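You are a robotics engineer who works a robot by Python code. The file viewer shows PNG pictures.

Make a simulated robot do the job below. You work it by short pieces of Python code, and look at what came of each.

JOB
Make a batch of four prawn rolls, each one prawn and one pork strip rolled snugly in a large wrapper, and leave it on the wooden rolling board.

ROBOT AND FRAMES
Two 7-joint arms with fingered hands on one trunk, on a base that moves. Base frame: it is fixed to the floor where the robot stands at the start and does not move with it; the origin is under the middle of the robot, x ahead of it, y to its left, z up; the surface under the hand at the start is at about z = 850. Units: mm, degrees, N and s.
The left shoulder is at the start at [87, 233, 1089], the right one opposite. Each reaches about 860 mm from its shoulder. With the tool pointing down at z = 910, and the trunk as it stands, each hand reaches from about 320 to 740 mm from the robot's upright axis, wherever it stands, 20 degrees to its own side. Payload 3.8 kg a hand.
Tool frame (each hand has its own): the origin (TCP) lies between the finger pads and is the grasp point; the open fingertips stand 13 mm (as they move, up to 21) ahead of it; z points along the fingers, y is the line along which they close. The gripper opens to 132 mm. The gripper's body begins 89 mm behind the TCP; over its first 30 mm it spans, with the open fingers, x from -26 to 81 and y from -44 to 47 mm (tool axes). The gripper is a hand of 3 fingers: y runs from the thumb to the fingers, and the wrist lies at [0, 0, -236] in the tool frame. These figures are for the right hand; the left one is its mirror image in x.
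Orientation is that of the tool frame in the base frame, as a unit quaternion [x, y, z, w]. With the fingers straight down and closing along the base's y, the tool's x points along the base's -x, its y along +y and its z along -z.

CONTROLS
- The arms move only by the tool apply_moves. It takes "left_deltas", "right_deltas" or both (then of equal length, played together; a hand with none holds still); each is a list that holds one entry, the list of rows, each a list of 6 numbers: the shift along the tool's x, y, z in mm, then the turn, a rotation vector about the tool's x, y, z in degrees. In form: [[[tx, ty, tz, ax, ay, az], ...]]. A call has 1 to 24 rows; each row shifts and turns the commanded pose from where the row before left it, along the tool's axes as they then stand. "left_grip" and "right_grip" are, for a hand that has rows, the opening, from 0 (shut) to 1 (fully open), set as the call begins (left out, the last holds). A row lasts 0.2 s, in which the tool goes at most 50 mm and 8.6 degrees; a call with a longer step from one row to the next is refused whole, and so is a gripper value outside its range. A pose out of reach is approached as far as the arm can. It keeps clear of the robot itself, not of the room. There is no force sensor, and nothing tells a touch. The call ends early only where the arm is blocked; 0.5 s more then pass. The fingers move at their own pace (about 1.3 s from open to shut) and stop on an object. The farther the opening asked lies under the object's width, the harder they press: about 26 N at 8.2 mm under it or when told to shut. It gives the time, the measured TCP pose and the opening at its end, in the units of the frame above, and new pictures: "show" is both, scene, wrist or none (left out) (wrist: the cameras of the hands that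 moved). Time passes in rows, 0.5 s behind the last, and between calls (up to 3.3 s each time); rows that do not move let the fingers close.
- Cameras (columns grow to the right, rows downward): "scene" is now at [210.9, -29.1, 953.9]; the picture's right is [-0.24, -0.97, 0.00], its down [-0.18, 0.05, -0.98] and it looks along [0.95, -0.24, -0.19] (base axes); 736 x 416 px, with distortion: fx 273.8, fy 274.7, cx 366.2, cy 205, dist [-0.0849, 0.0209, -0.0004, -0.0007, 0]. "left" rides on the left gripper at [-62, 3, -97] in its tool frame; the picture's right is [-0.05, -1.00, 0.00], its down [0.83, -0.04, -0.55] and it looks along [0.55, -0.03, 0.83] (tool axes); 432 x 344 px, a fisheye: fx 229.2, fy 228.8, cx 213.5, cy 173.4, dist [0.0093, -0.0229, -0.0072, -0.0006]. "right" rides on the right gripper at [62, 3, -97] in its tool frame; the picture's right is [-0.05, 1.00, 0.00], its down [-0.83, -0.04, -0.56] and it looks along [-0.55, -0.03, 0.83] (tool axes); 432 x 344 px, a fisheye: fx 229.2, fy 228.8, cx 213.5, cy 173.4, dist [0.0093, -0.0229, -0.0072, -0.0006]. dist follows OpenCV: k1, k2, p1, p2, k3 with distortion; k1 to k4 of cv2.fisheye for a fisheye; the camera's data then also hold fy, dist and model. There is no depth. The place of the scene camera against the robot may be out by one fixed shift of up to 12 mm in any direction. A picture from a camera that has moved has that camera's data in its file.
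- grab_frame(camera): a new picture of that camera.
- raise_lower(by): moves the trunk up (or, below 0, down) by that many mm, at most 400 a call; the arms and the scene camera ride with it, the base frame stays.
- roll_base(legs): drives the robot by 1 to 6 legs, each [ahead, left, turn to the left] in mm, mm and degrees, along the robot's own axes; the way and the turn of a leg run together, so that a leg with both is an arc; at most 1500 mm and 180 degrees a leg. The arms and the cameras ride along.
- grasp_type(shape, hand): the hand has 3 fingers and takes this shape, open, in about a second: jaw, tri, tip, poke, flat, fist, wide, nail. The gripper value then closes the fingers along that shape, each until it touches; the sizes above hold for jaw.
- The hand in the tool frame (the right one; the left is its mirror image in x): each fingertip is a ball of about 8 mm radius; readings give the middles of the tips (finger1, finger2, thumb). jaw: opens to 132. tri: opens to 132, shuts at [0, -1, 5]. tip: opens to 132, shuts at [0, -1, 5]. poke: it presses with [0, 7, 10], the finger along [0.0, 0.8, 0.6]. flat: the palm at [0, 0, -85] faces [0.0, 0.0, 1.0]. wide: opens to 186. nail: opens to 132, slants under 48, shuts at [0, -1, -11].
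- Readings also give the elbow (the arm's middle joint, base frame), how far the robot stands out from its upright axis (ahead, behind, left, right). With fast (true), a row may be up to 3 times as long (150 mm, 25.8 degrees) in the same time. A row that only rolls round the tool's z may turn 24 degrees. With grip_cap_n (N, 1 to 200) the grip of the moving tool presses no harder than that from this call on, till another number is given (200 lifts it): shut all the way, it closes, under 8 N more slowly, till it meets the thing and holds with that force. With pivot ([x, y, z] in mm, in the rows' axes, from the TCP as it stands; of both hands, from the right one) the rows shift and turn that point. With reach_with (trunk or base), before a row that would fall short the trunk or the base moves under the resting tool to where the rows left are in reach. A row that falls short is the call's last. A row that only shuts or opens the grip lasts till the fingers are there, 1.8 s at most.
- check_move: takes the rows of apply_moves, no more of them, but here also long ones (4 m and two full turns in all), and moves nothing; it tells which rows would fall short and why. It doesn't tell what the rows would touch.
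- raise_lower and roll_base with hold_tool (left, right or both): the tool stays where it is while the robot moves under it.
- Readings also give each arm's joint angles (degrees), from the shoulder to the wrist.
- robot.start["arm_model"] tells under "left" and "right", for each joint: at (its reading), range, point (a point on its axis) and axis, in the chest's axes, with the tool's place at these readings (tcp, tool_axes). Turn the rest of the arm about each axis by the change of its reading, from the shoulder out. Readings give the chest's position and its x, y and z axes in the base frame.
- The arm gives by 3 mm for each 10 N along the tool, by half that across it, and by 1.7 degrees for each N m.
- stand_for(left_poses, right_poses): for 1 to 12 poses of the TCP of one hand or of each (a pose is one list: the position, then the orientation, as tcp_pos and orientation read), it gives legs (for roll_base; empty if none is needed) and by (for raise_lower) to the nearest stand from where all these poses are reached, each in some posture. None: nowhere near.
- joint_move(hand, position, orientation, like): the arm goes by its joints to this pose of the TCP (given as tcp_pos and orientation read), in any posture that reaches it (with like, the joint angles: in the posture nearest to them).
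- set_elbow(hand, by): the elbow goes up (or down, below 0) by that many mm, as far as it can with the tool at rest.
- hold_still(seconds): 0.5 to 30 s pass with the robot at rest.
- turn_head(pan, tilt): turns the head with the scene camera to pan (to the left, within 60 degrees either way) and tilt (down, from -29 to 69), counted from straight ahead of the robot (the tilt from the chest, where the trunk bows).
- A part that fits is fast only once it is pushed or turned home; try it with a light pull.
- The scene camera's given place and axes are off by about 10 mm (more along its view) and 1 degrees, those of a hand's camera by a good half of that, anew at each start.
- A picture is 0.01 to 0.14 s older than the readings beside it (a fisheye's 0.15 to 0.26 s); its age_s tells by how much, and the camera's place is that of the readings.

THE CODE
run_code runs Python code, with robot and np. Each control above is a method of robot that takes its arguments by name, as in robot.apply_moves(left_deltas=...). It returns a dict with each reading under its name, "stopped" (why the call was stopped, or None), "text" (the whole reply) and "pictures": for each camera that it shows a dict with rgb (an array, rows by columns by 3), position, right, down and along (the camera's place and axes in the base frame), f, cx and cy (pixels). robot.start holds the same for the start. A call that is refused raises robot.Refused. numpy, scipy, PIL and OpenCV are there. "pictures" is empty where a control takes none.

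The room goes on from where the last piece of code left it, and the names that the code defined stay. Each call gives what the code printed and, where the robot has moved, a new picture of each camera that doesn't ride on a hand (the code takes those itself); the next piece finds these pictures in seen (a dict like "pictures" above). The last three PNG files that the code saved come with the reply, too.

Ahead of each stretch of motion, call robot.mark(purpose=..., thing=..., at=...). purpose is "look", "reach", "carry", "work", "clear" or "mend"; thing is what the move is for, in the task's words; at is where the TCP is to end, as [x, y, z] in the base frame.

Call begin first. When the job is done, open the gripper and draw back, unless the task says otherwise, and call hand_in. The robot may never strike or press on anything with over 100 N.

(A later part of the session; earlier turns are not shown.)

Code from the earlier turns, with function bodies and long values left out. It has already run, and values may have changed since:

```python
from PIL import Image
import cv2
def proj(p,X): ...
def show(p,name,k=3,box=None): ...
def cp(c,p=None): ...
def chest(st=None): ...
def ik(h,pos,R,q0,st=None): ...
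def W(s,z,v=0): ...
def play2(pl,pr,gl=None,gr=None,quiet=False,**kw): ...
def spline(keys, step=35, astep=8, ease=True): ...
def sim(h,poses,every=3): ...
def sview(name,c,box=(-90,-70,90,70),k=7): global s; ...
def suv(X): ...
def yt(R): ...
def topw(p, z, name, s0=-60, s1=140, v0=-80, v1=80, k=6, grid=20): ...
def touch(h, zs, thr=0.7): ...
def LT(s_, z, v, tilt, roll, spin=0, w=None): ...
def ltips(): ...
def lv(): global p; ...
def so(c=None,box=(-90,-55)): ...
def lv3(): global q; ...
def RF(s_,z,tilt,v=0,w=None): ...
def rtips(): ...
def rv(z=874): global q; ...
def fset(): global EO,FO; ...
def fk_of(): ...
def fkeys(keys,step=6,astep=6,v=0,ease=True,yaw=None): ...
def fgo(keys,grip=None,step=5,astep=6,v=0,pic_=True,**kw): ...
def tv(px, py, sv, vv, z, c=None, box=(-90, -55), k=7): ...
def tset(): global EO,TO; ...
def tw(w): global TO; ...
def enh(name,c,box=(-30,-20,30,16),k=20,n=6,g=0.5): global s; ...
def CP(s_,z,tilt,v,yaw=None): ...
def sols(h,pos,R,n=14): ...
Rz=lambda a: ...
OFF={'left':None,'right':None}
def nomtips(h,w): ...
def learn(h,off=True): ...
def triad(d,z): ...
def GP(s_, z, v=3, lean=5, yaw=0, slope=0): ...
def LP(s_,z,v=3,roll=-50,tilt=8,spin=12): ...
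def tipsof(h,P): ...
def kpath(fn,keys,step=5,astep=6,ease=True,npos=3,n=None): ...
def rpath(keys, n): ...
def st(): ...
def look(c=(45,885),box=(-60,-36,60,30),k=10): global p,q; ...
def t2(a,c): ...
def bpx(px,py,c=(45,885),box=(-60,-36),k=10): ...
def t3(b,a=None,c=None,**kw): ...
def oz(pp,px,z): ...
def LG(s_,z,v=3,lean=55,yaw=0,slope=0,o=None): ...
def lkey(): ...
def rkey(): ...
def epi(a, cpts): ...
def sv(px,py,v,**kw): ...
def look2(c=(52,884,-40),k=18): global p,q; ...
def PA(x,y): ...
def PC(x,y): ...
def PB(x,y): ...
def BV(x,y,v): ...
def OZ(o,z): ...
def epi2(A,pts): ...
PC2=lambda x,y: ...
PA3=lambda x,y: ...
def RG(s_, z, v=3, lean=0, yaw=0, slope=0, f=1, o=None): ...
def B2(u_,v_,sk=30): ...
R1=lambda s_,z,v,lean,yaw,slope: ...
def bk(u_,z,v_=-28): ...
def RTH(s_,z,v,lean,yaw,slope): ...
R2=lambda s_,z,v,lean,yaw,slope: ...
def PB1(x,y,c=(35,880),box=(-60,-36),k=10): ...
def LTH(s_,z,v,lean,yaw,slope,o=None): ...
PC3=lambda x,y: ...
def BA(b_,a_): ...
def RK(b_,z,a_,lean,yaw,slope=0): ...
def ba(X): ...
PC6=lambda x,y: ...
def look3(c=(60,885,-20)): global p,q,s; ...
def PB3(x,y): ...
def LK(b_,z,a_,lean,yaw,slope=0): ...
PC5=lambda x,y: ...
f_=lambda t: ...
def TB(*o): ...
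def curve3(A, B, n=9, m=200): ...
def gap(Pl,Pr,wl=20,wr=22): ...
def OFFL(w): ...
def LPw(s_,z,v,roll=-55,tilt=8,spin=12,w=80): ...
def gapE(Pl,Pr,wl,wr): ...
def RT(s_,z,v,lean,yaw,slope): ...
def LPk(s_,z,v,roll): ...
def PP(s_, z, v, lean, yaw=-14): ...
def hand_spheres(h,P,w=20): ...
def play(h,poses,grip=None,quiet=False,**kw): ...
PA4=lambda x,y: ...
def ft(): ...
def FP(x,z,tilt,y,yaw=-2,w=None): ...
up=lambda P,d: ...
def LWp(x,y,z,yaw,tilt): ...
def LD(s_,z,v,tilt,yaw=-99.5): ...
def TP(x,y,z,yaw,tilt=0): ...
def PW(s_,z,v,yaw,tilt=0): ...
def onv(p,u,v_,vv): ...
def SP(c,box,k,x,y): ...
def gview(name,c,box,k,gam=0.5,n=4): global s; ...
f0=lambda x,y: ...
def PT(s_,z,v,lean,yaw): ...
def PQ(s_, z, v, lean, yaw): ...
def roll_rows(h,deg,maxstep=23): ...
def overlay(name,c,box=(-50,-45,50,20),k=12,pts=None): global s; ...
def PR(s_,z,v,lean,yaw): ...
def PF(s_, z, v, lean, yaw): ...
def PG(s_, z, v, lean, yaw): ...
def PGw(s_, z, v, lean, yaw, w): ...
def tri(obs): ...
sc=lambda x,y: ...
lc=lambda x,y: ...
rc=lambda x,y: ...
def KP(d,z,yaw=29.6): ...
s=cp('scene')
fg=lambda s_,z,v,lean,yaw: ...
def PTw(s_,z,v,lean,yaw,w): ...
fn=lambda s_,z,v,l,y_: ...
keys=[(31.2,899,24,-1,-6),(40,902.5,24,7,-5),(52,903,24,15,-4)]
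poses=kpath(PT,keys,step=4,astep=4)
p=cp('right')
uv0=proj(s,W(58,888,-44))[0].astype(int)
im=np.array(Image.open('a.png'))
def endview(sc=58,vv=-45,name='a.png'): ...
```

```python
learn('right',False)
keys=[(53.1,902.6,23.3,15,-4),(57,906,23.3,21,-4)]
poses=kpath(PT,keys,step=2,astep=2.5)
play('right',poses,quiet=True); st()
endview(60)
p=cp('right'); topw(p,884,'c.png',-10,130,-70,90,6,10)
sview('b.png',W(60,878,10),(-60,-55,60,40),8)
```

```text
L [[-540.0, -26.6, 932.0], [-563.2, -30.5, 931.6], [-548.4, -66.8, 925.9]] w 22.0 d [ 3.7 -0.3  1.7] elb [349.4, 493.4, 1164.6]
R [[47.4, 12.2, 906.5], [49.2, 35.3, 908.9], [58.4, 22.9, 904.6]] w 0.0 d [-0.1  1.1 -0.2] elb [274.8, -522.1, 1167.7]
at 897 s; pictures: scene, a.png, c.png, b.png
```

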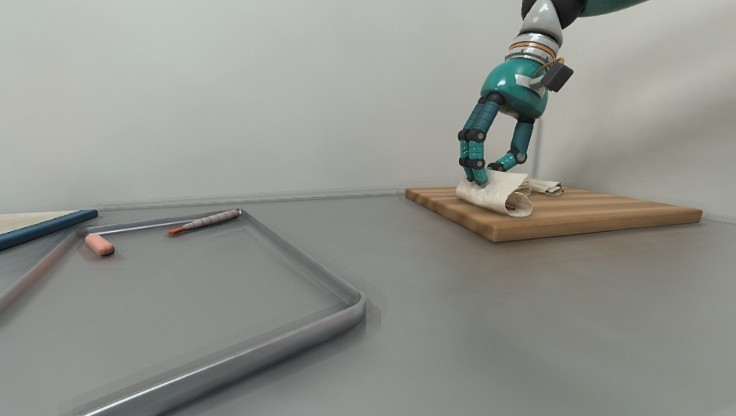

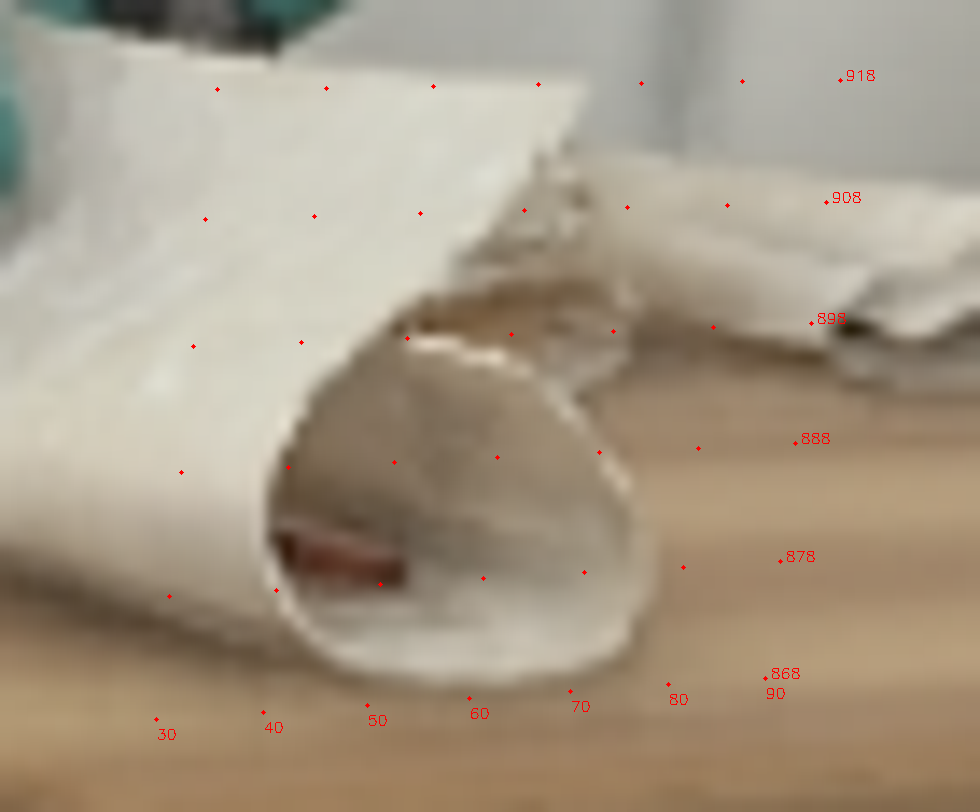

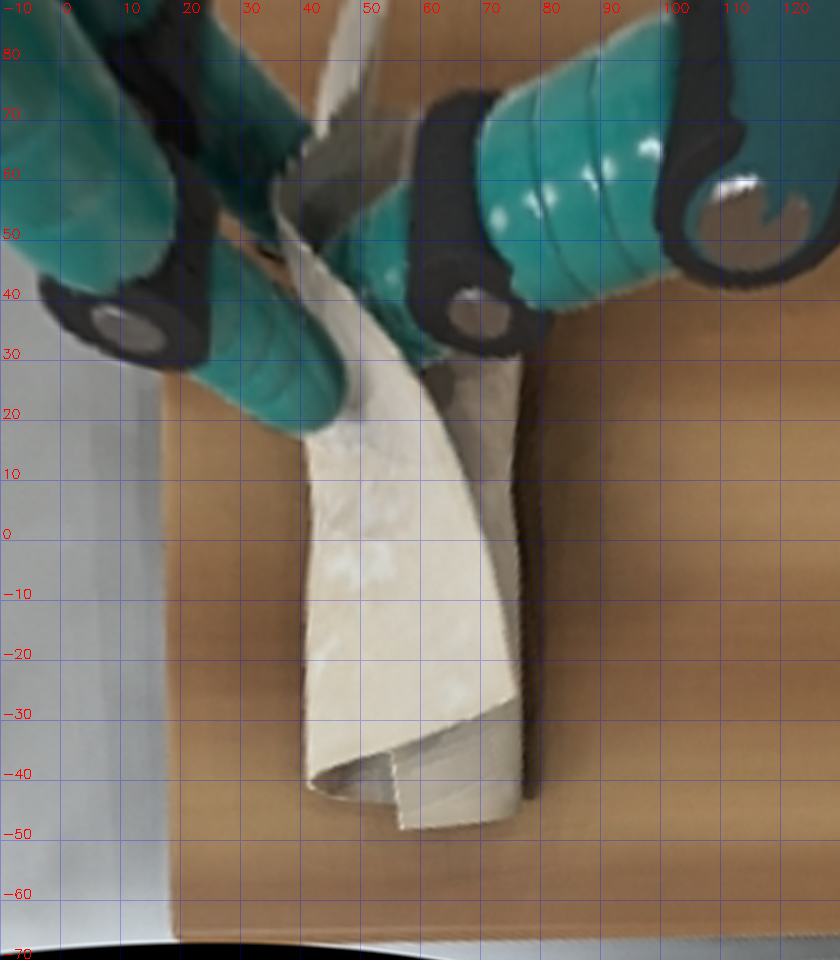

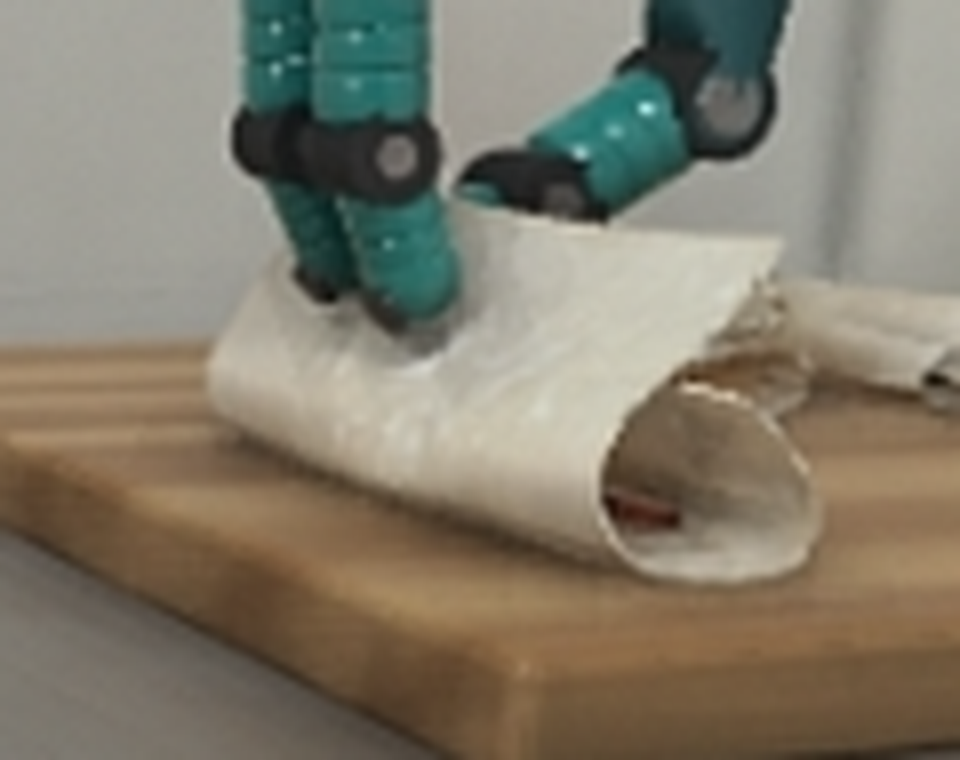

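```python
learn('right',False)
keys=[(58.4,904.6,23,21,-4),(61,906,23,23,-4),(67,903.5,23,25,-3.5),(73,898.5,23,26,-3)]
poses=kpath(PT,keys,step=3,astep=2.5)
play('right',poses,quiet=True); st()
endview(66)
p=cp('right'); topw(p,884,'c.png',-10,130,-70,90,6,10)
sview('b.png',W(66,878,10),(-60,-55,60,40),8)
```

```text
L [[-539.9, -26.5, 931.9], [-563.1, -30.4, 931.5], [-548.3, -66.7, 925.8]] w 22.0 d [ 3.6 -0.2  1.8] elb [349.4, 493.4, 1164.6]
R [[63.0, 13.1, 903.5], [64.5, 36.3, 906.0], [73.6, 24.0, 900.8]] w 0.0 d [-1.   1.8 -2.4] elb [260.8, -528.9, 1162.3]
at 899 s; pictures: scene, a.png, c.png, b.png
```

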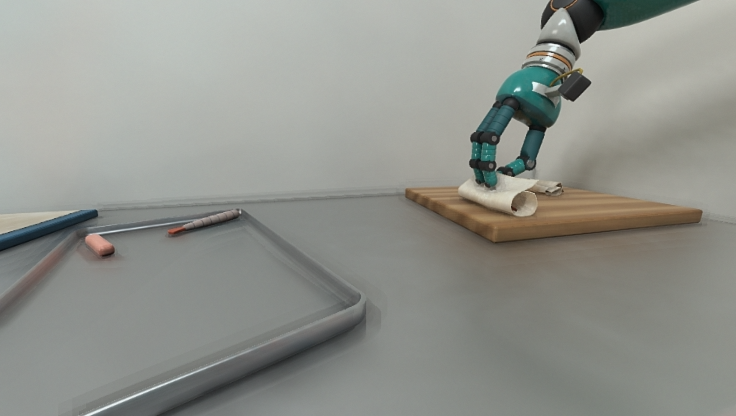

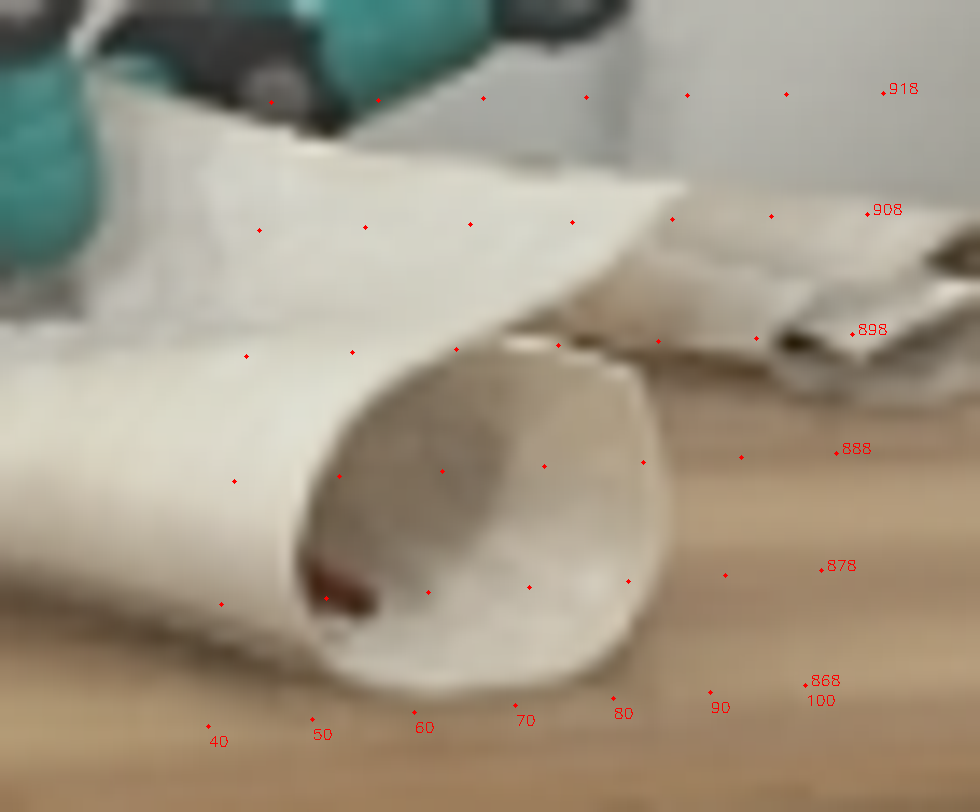

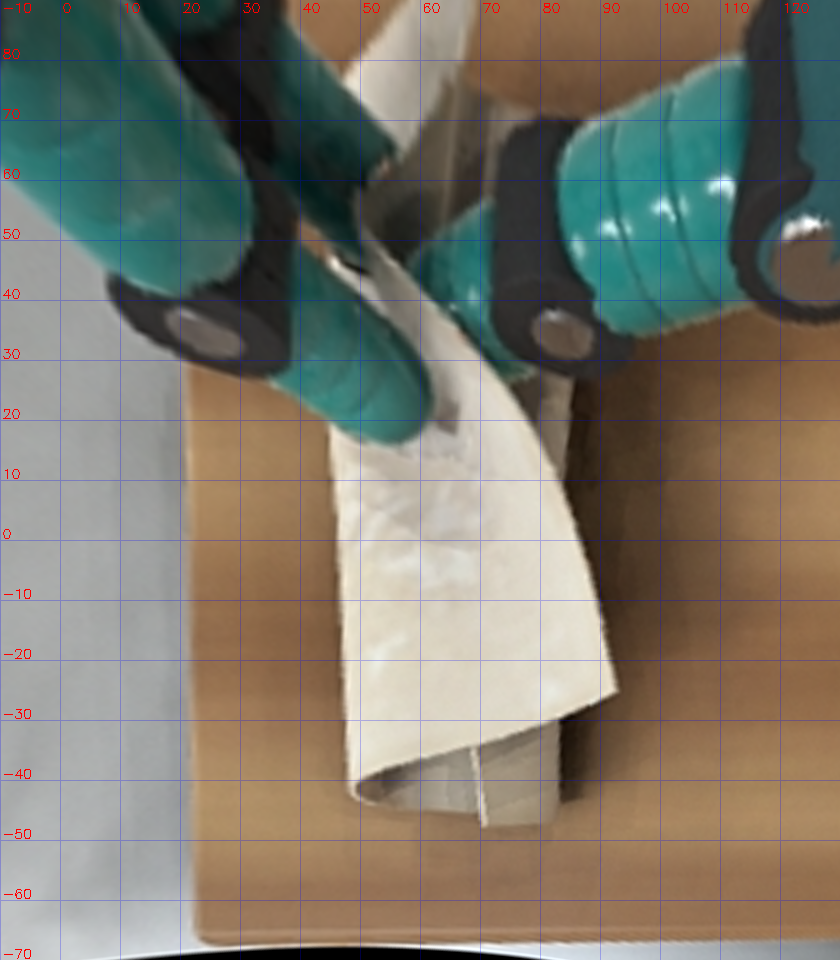

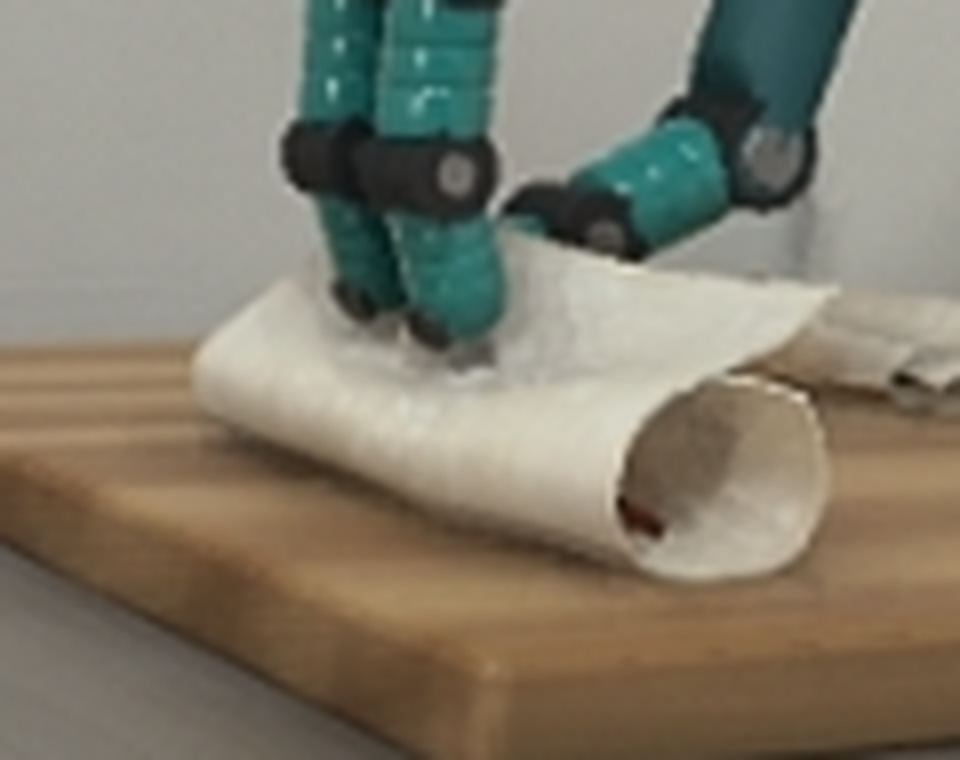

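```python
learn('right',False)
keys=[(73.6,900.8,24,26,-3),(71,897,24,23,-3),(63,895.5,24,16,-3),(54,895,24,8,-3)]
poses=kpath(PT,keys,step=3.5,astep=3.5)
play('right',poses,quiet=True); st()
endview(60)
p=cp('right'); topw(p,884,'c.png',-10,130,-70,90,6,10)
sview('b.png',W(60,878,10),(-60,-55,60,40),8)
```

```text
L [[-540.0, -26.5, 931.9], [-563.2, -30.4, 931.5], [-548.4, -66.7, 925.8]] w 22.0 d [ 3.6 -0.3  1.8] elb [345.9, 495.0, 1160.9]
R [[42.9, 12.0, 893.5], [43.7, 35.2, 895.8], [53.9, 22.8, 893.9]] w 0.0 d [ 0.1  1.5 -1.3] elb [306.1, -503.4, 1178.5]
at 901 s; pictures: scene, a.png, c.png, b.png
```

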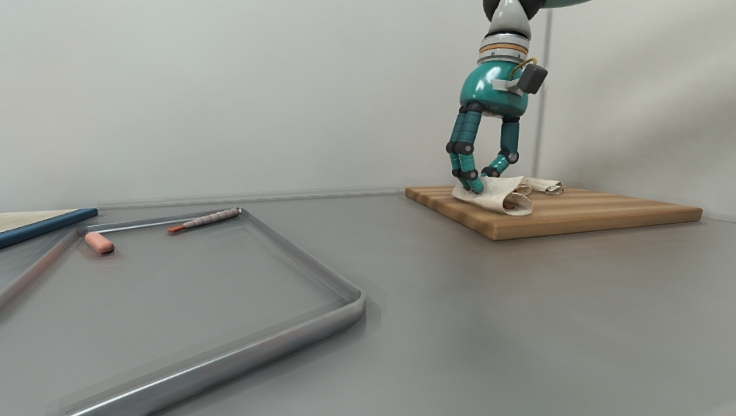

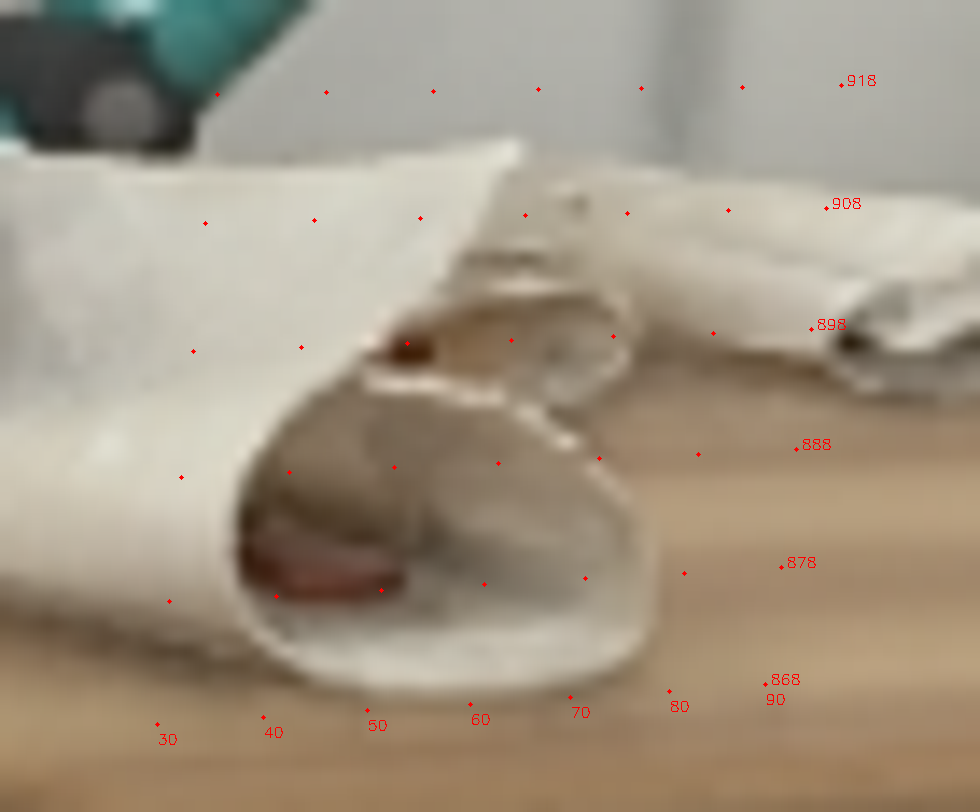

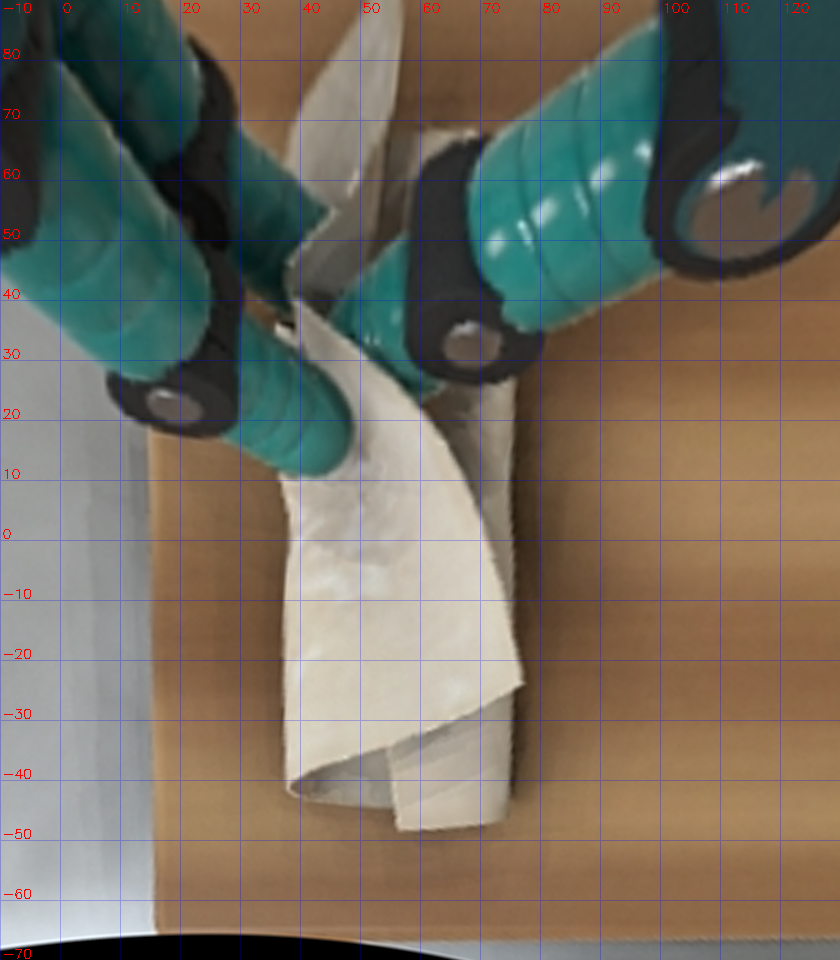

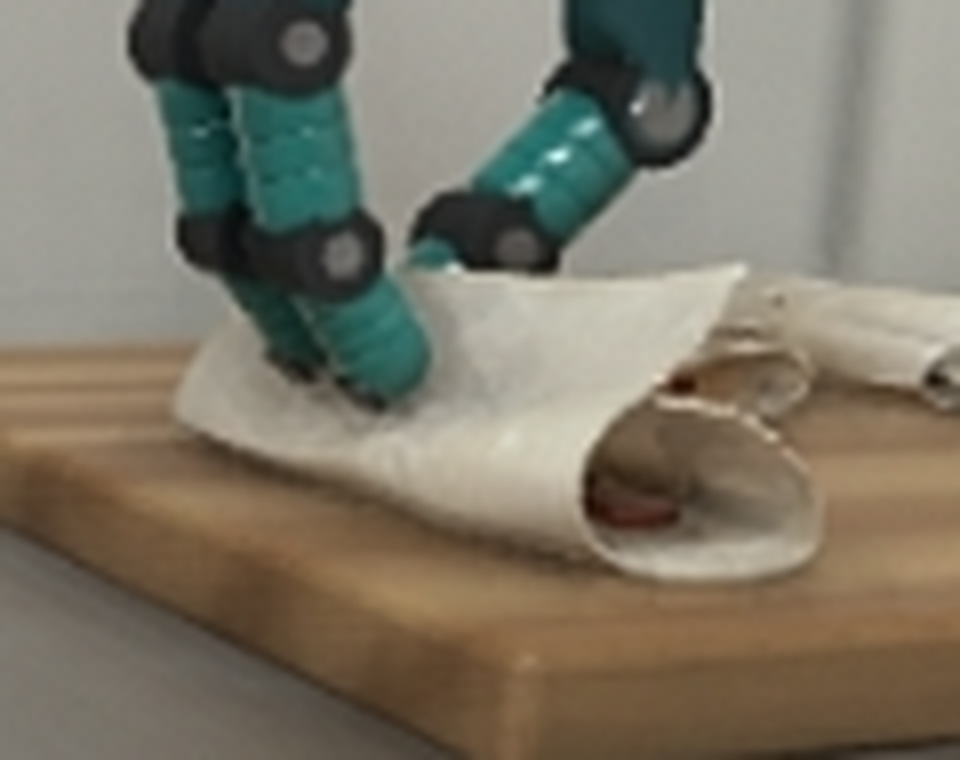

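```python
learn('right',False)
poses=[PT(*k) for k in [(54.5,897.5,23,7,-4),(60,899.3,23,6,-5),(68,899,23,8,-5),(73,898,23,12,-5),(74.5,897,23,15,-5)]]
play('right',poses,quiet=True); st()
endview(62)
p=cp('right'); topw(p,884,'c.png',-10,130,-70,90,6,10)
sview('b.png',W(62,878,10),(-60,-55,60,40),8)
```

```text
L [[-539.9, -26.6, 932.0], [-563.1, -30.5, 931.6], [-548.3, -66.8, 925.9]] w 22.0 d [ 3.7 -0.2  1.7] elb [345.9, 495.0, 1160.9]
R [[59.7, 13.7, 898.3], [61.6, 36.8, 900.7], [71.0, 24.1, 897.5]] w 0.0 d [-1.6 -1.7 -1.8] elb [277.3, -516.2, 1168.8]
at 902 s; pictures: scene, a.png, c.png, b.png
```

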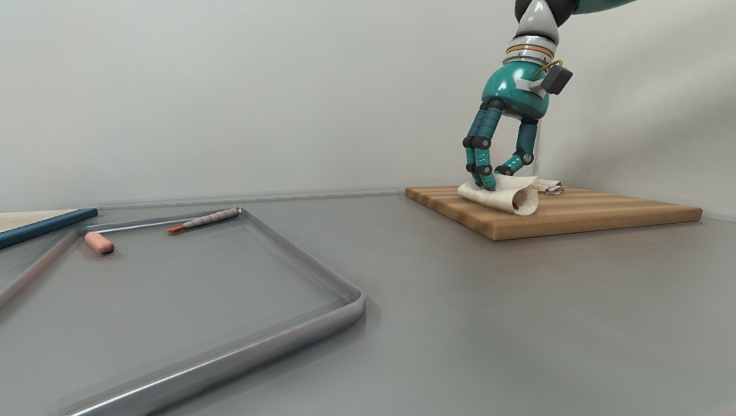

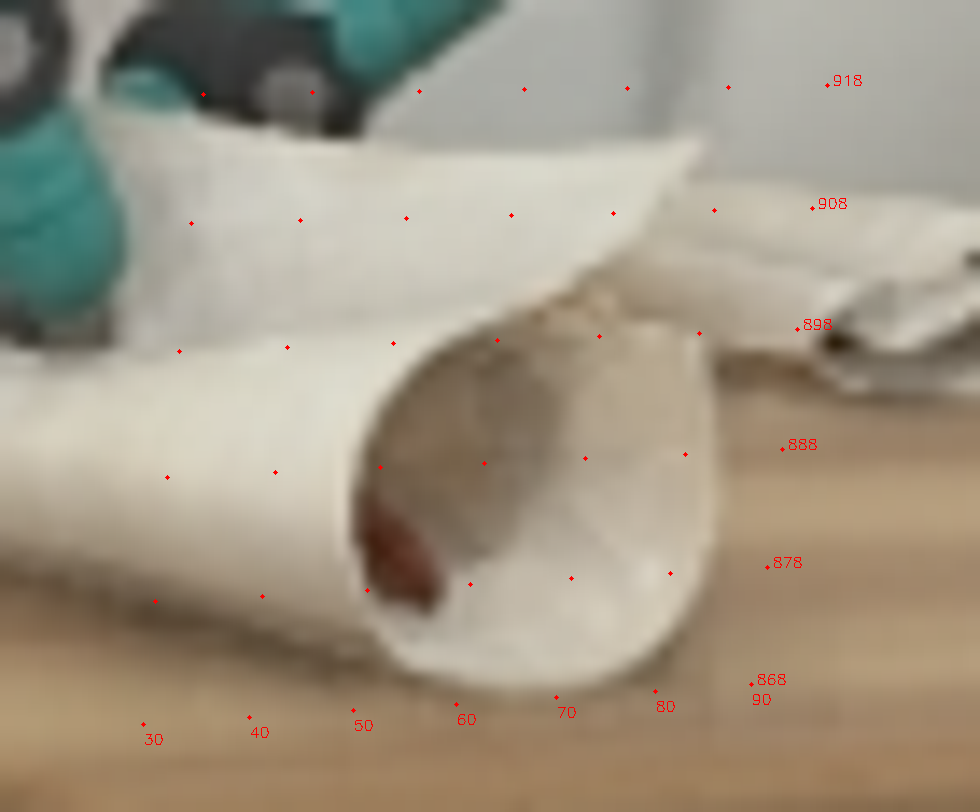

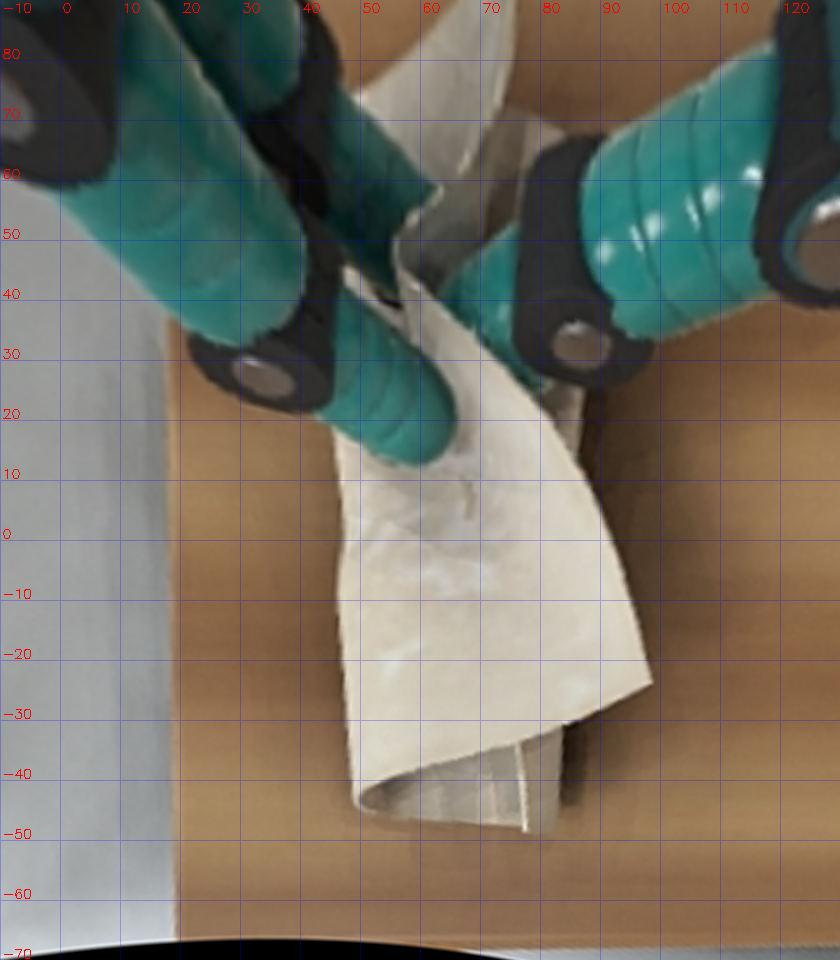

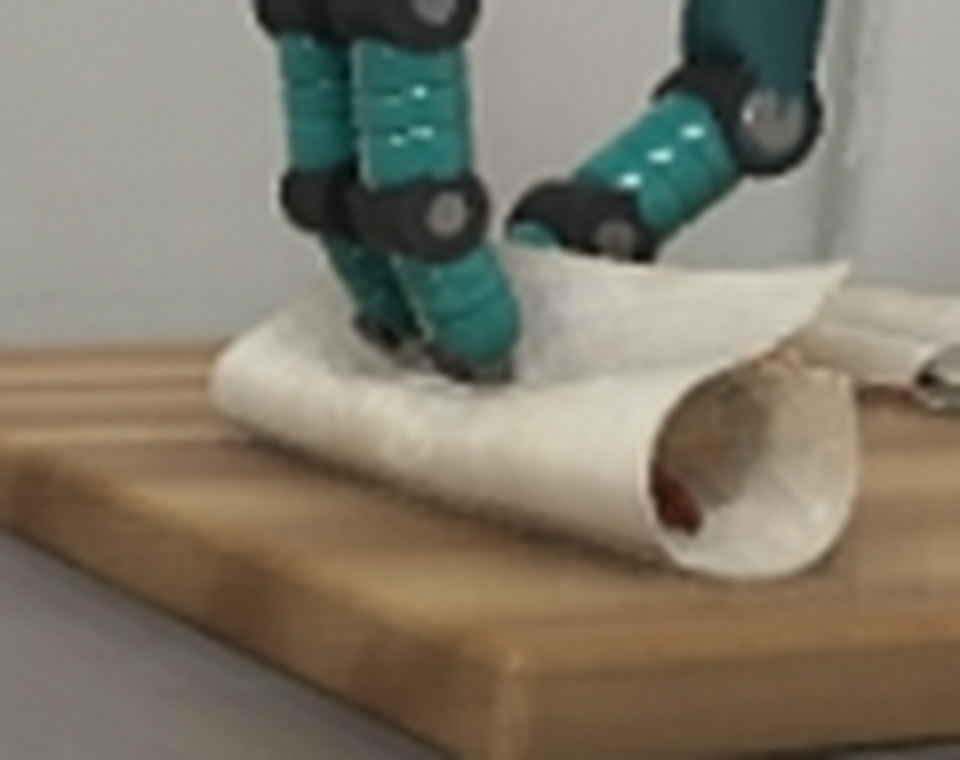

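```python
learn('right',False)
robot.mark(purpose='mend',thing='inner flap of the third roll',at=list(PT(48,893.5,24,16,-2)[0]))
keys=[(71,897.5,24,15,-5),(67,895.5,24,16,-4),(58,894.3,24,16,-3),(49,893.5,24,16,-2)]
poses=kpath(PT,keys,step=4,astep=3.5)
play('right',poses,quiet=True); st()
endview(58)
p=cp('right'); topw(p,884,'c.png',-10,130,-70,90,6,10)
sview('b.png',W(58,878,10),(-60,-55,60,40),8)
```

```text
L [[-539.8, -26.5, 932.0], [-563.0, -30.5, 931.6], [-548.2, -66.8, 925.9]] w 22.0 d [ 3.7 -0.1  1.7] elb [345.9, 495.0, 1160.9]
R [[39.5, 12.3, 893.6], [40.2, 35.5, 896.0], [50.2, 23.3, 892.6]] w 0.0 d [-0.7 -0.6 -0.9] elb [287.9, -513.0, 1167.3]
at 904 s; pictures: scene, a.png, c.png, b.png
```

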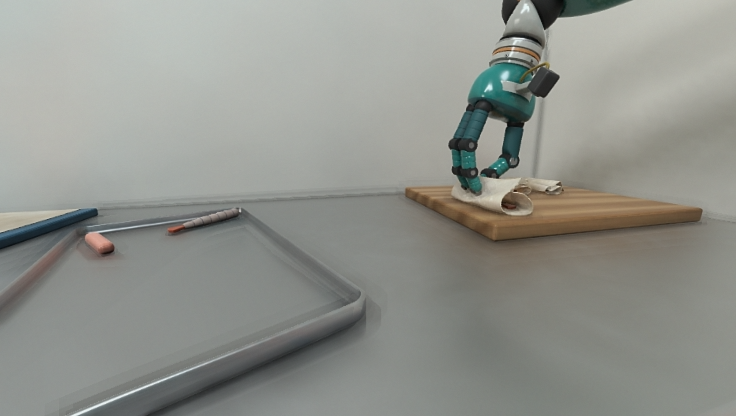

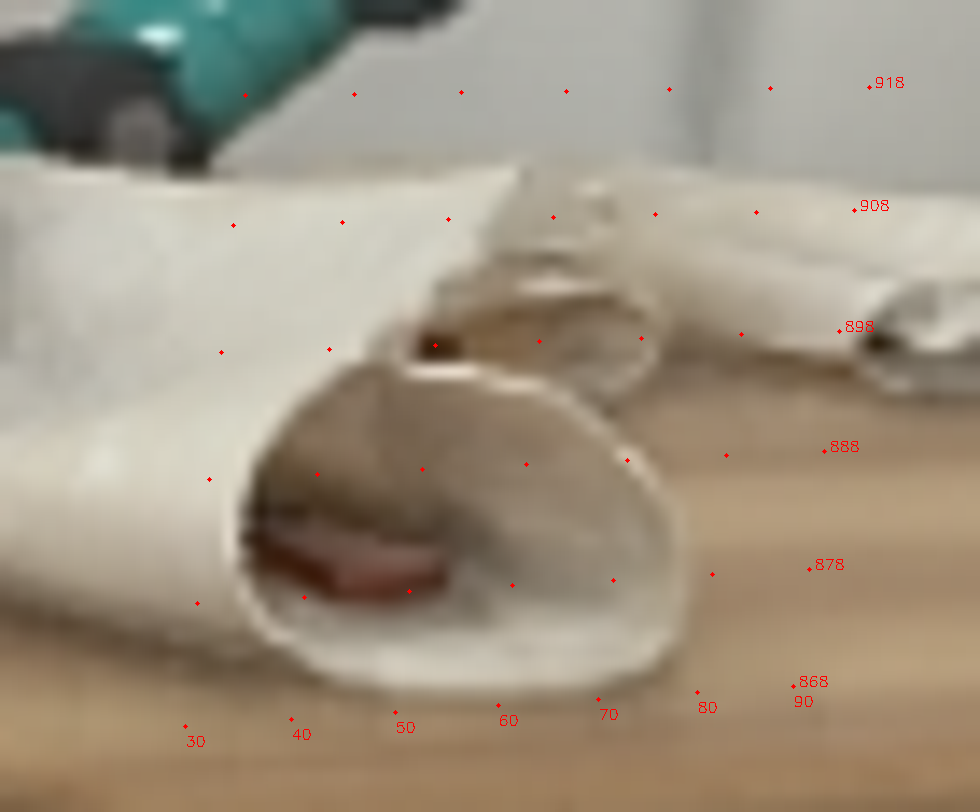

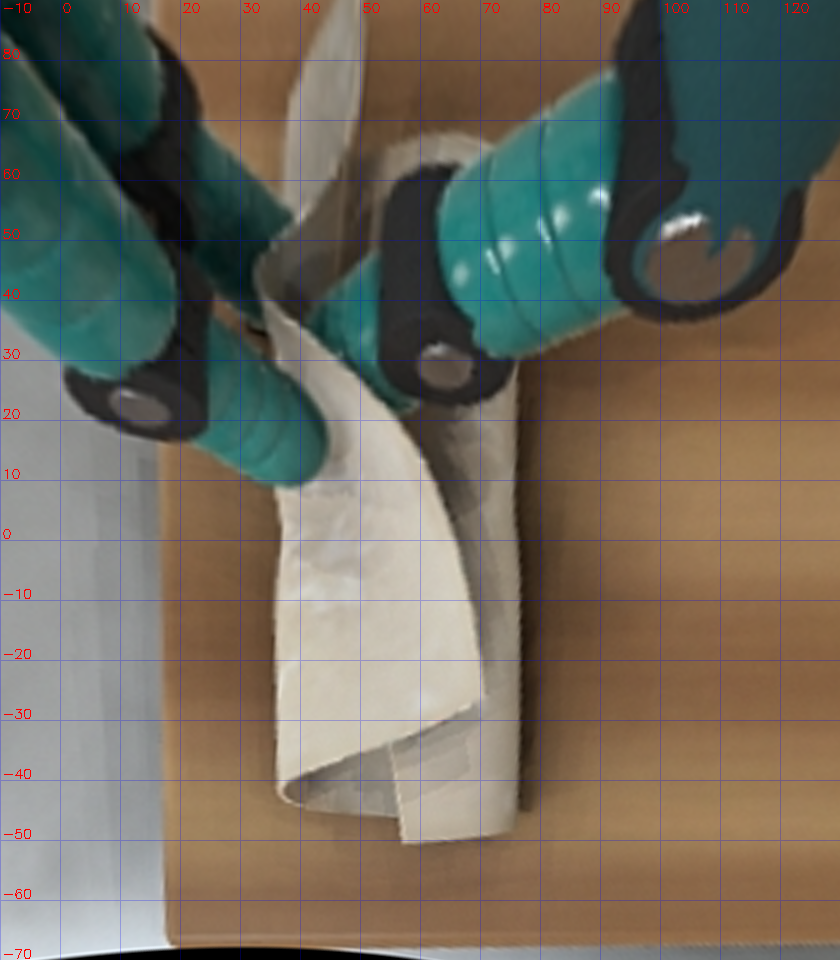

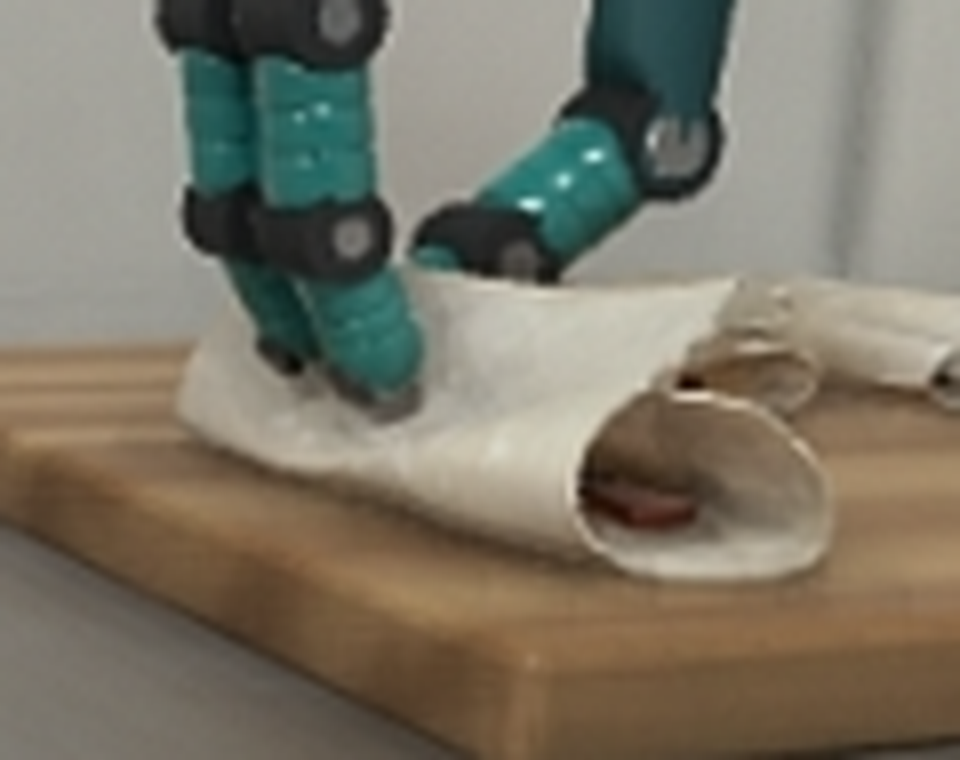

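```python
learn('right',False)
keys=[(50.2,892.6,23.3,16,-2),(50.5,890.8,23.3,19,-2),(47.5,890.2,23.3,19,-2),(44,889.6,23.3,19,-2)]
poses=kpath(PT,keys,step=2,astep=2)
play('right',poses,quiet=True); st()
endview(56)
p=cp('right'); topw(p,884,'c.png',-10,130,-70,90,6,10)
sview('b.png',W(58,878,10),(-60,-55,60,40),8)
```

```text
L [[-540.1, -26.8, 931.9], [-563.2, -30.7, 931.5], [-548.4, -67.1, 925.8]] w 22.0 d [ 3.9 -0.4  1.8] elb [345.9, 495.0, 1160.9]
R [[33.2, 13.3, 894.3], [34.1, 36.5, 896.7], [45.1, 25.6, 893.8]] w 0.0 d [-1.7 -0.5 -4.1] elb [288.2, -514.3, 1165.3]
at 905 s; pictures: scene, a.png, c.png, b.png
```

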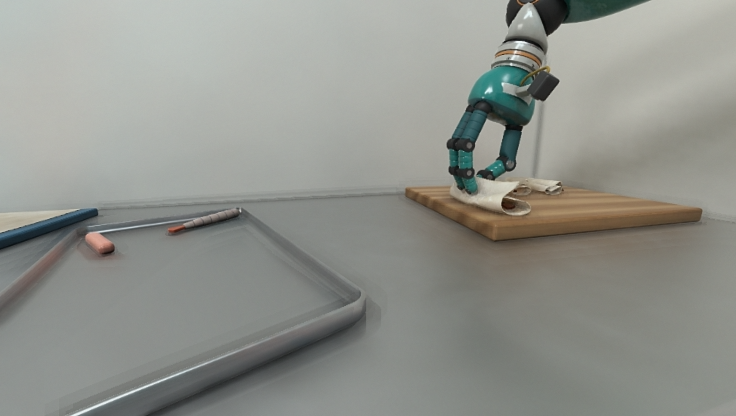

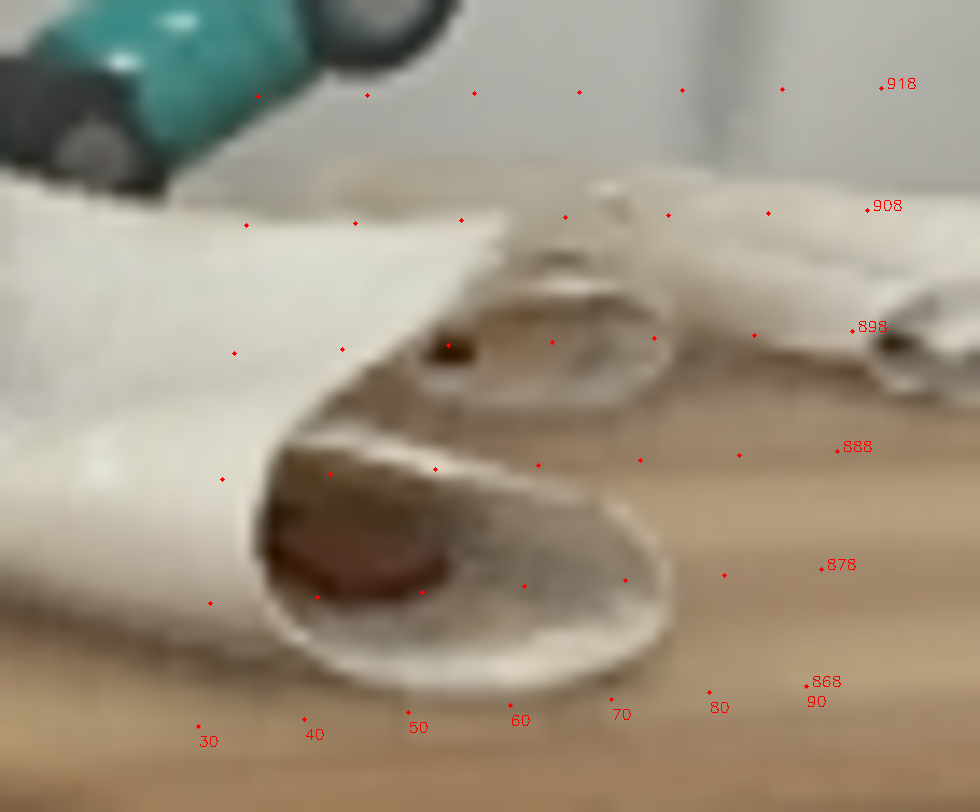

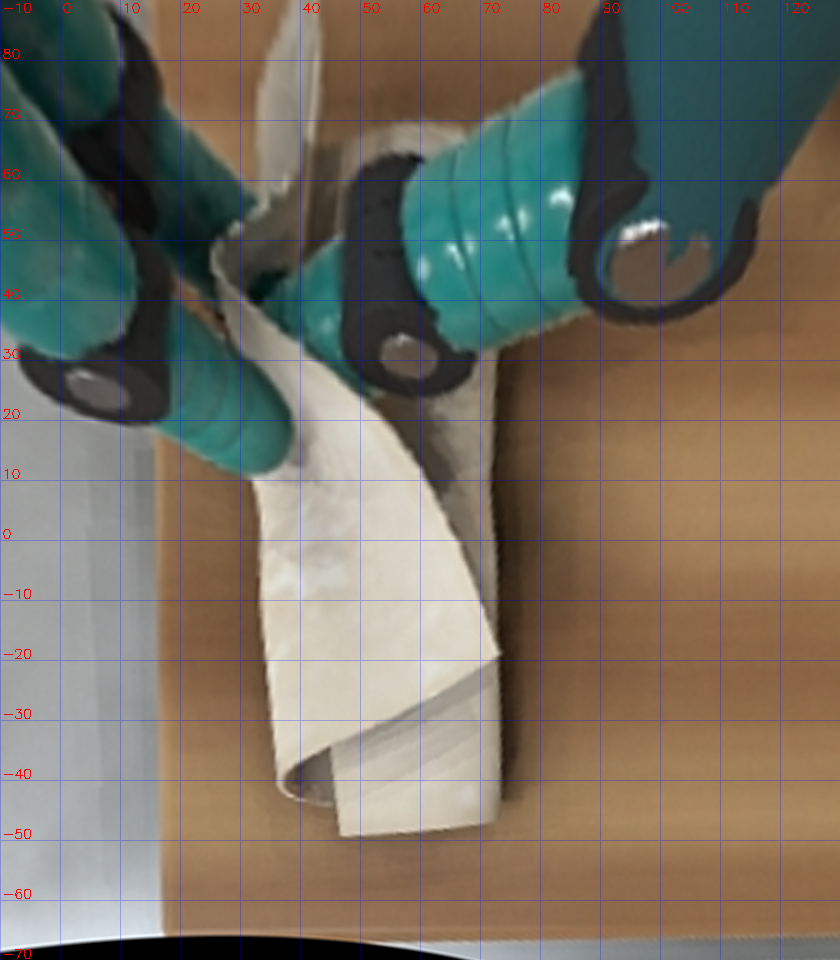

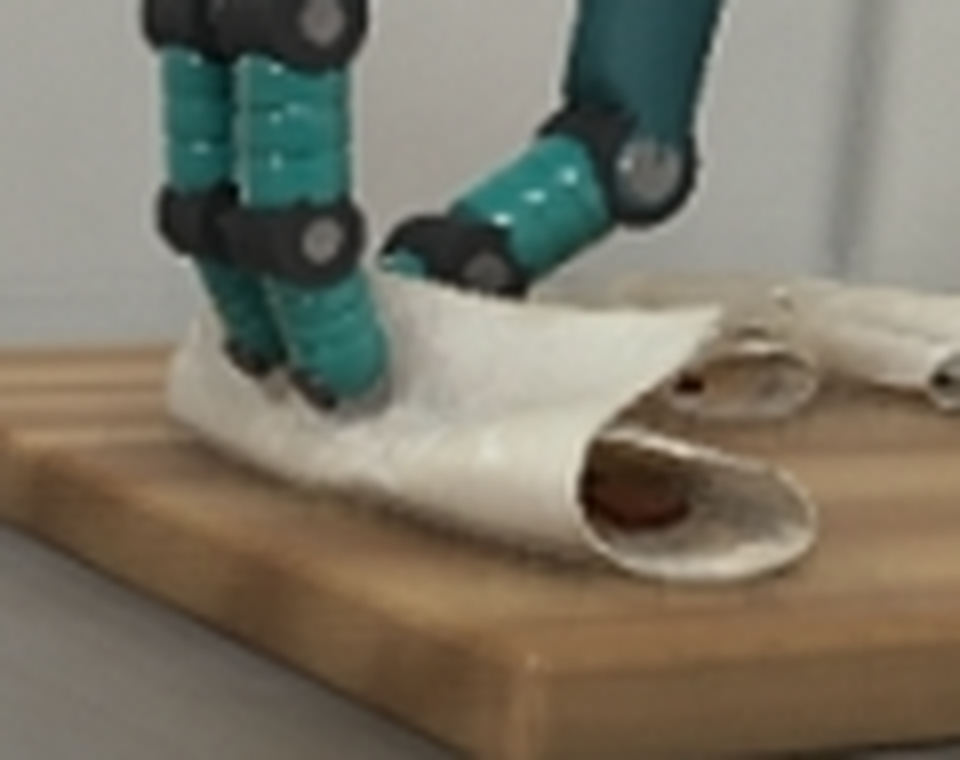

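```python
keys=[(44,889.6,23.3,19,-2),(41.5,890,23.3,18,-2),(38.5,890,23.3,17,-2)]
poses=kpath(PT,keys,step=2,astep=2)
play('right',poses,quiet=True); st()
endview(56)
p=cp('right'); topw(p,884,'c.png',-10,130,-70,90,6,10)
sview('b.png',W(58,878,10),(-60,-55,60,40),8)
```

```text
L [[-540.0, -26.6, 932.0], [-563.2, -30.5, 931.6], [-548.4, -66.8, 925.9]] w 22.0 d [ 3.7 -0.3  1.7] elb [345.9, 495.0, 1160.9]
R [[27.5, 12.7, 893.0], [28.4, 35.9, 895.5], [39.4, 24.9, 893.0]] w 0.0 d [-1.1 -0.7 -2.8] elb [294.9, -510.5, 1163.7]
at 907 s; pictures: scene, a.png, c.png, b.png
```

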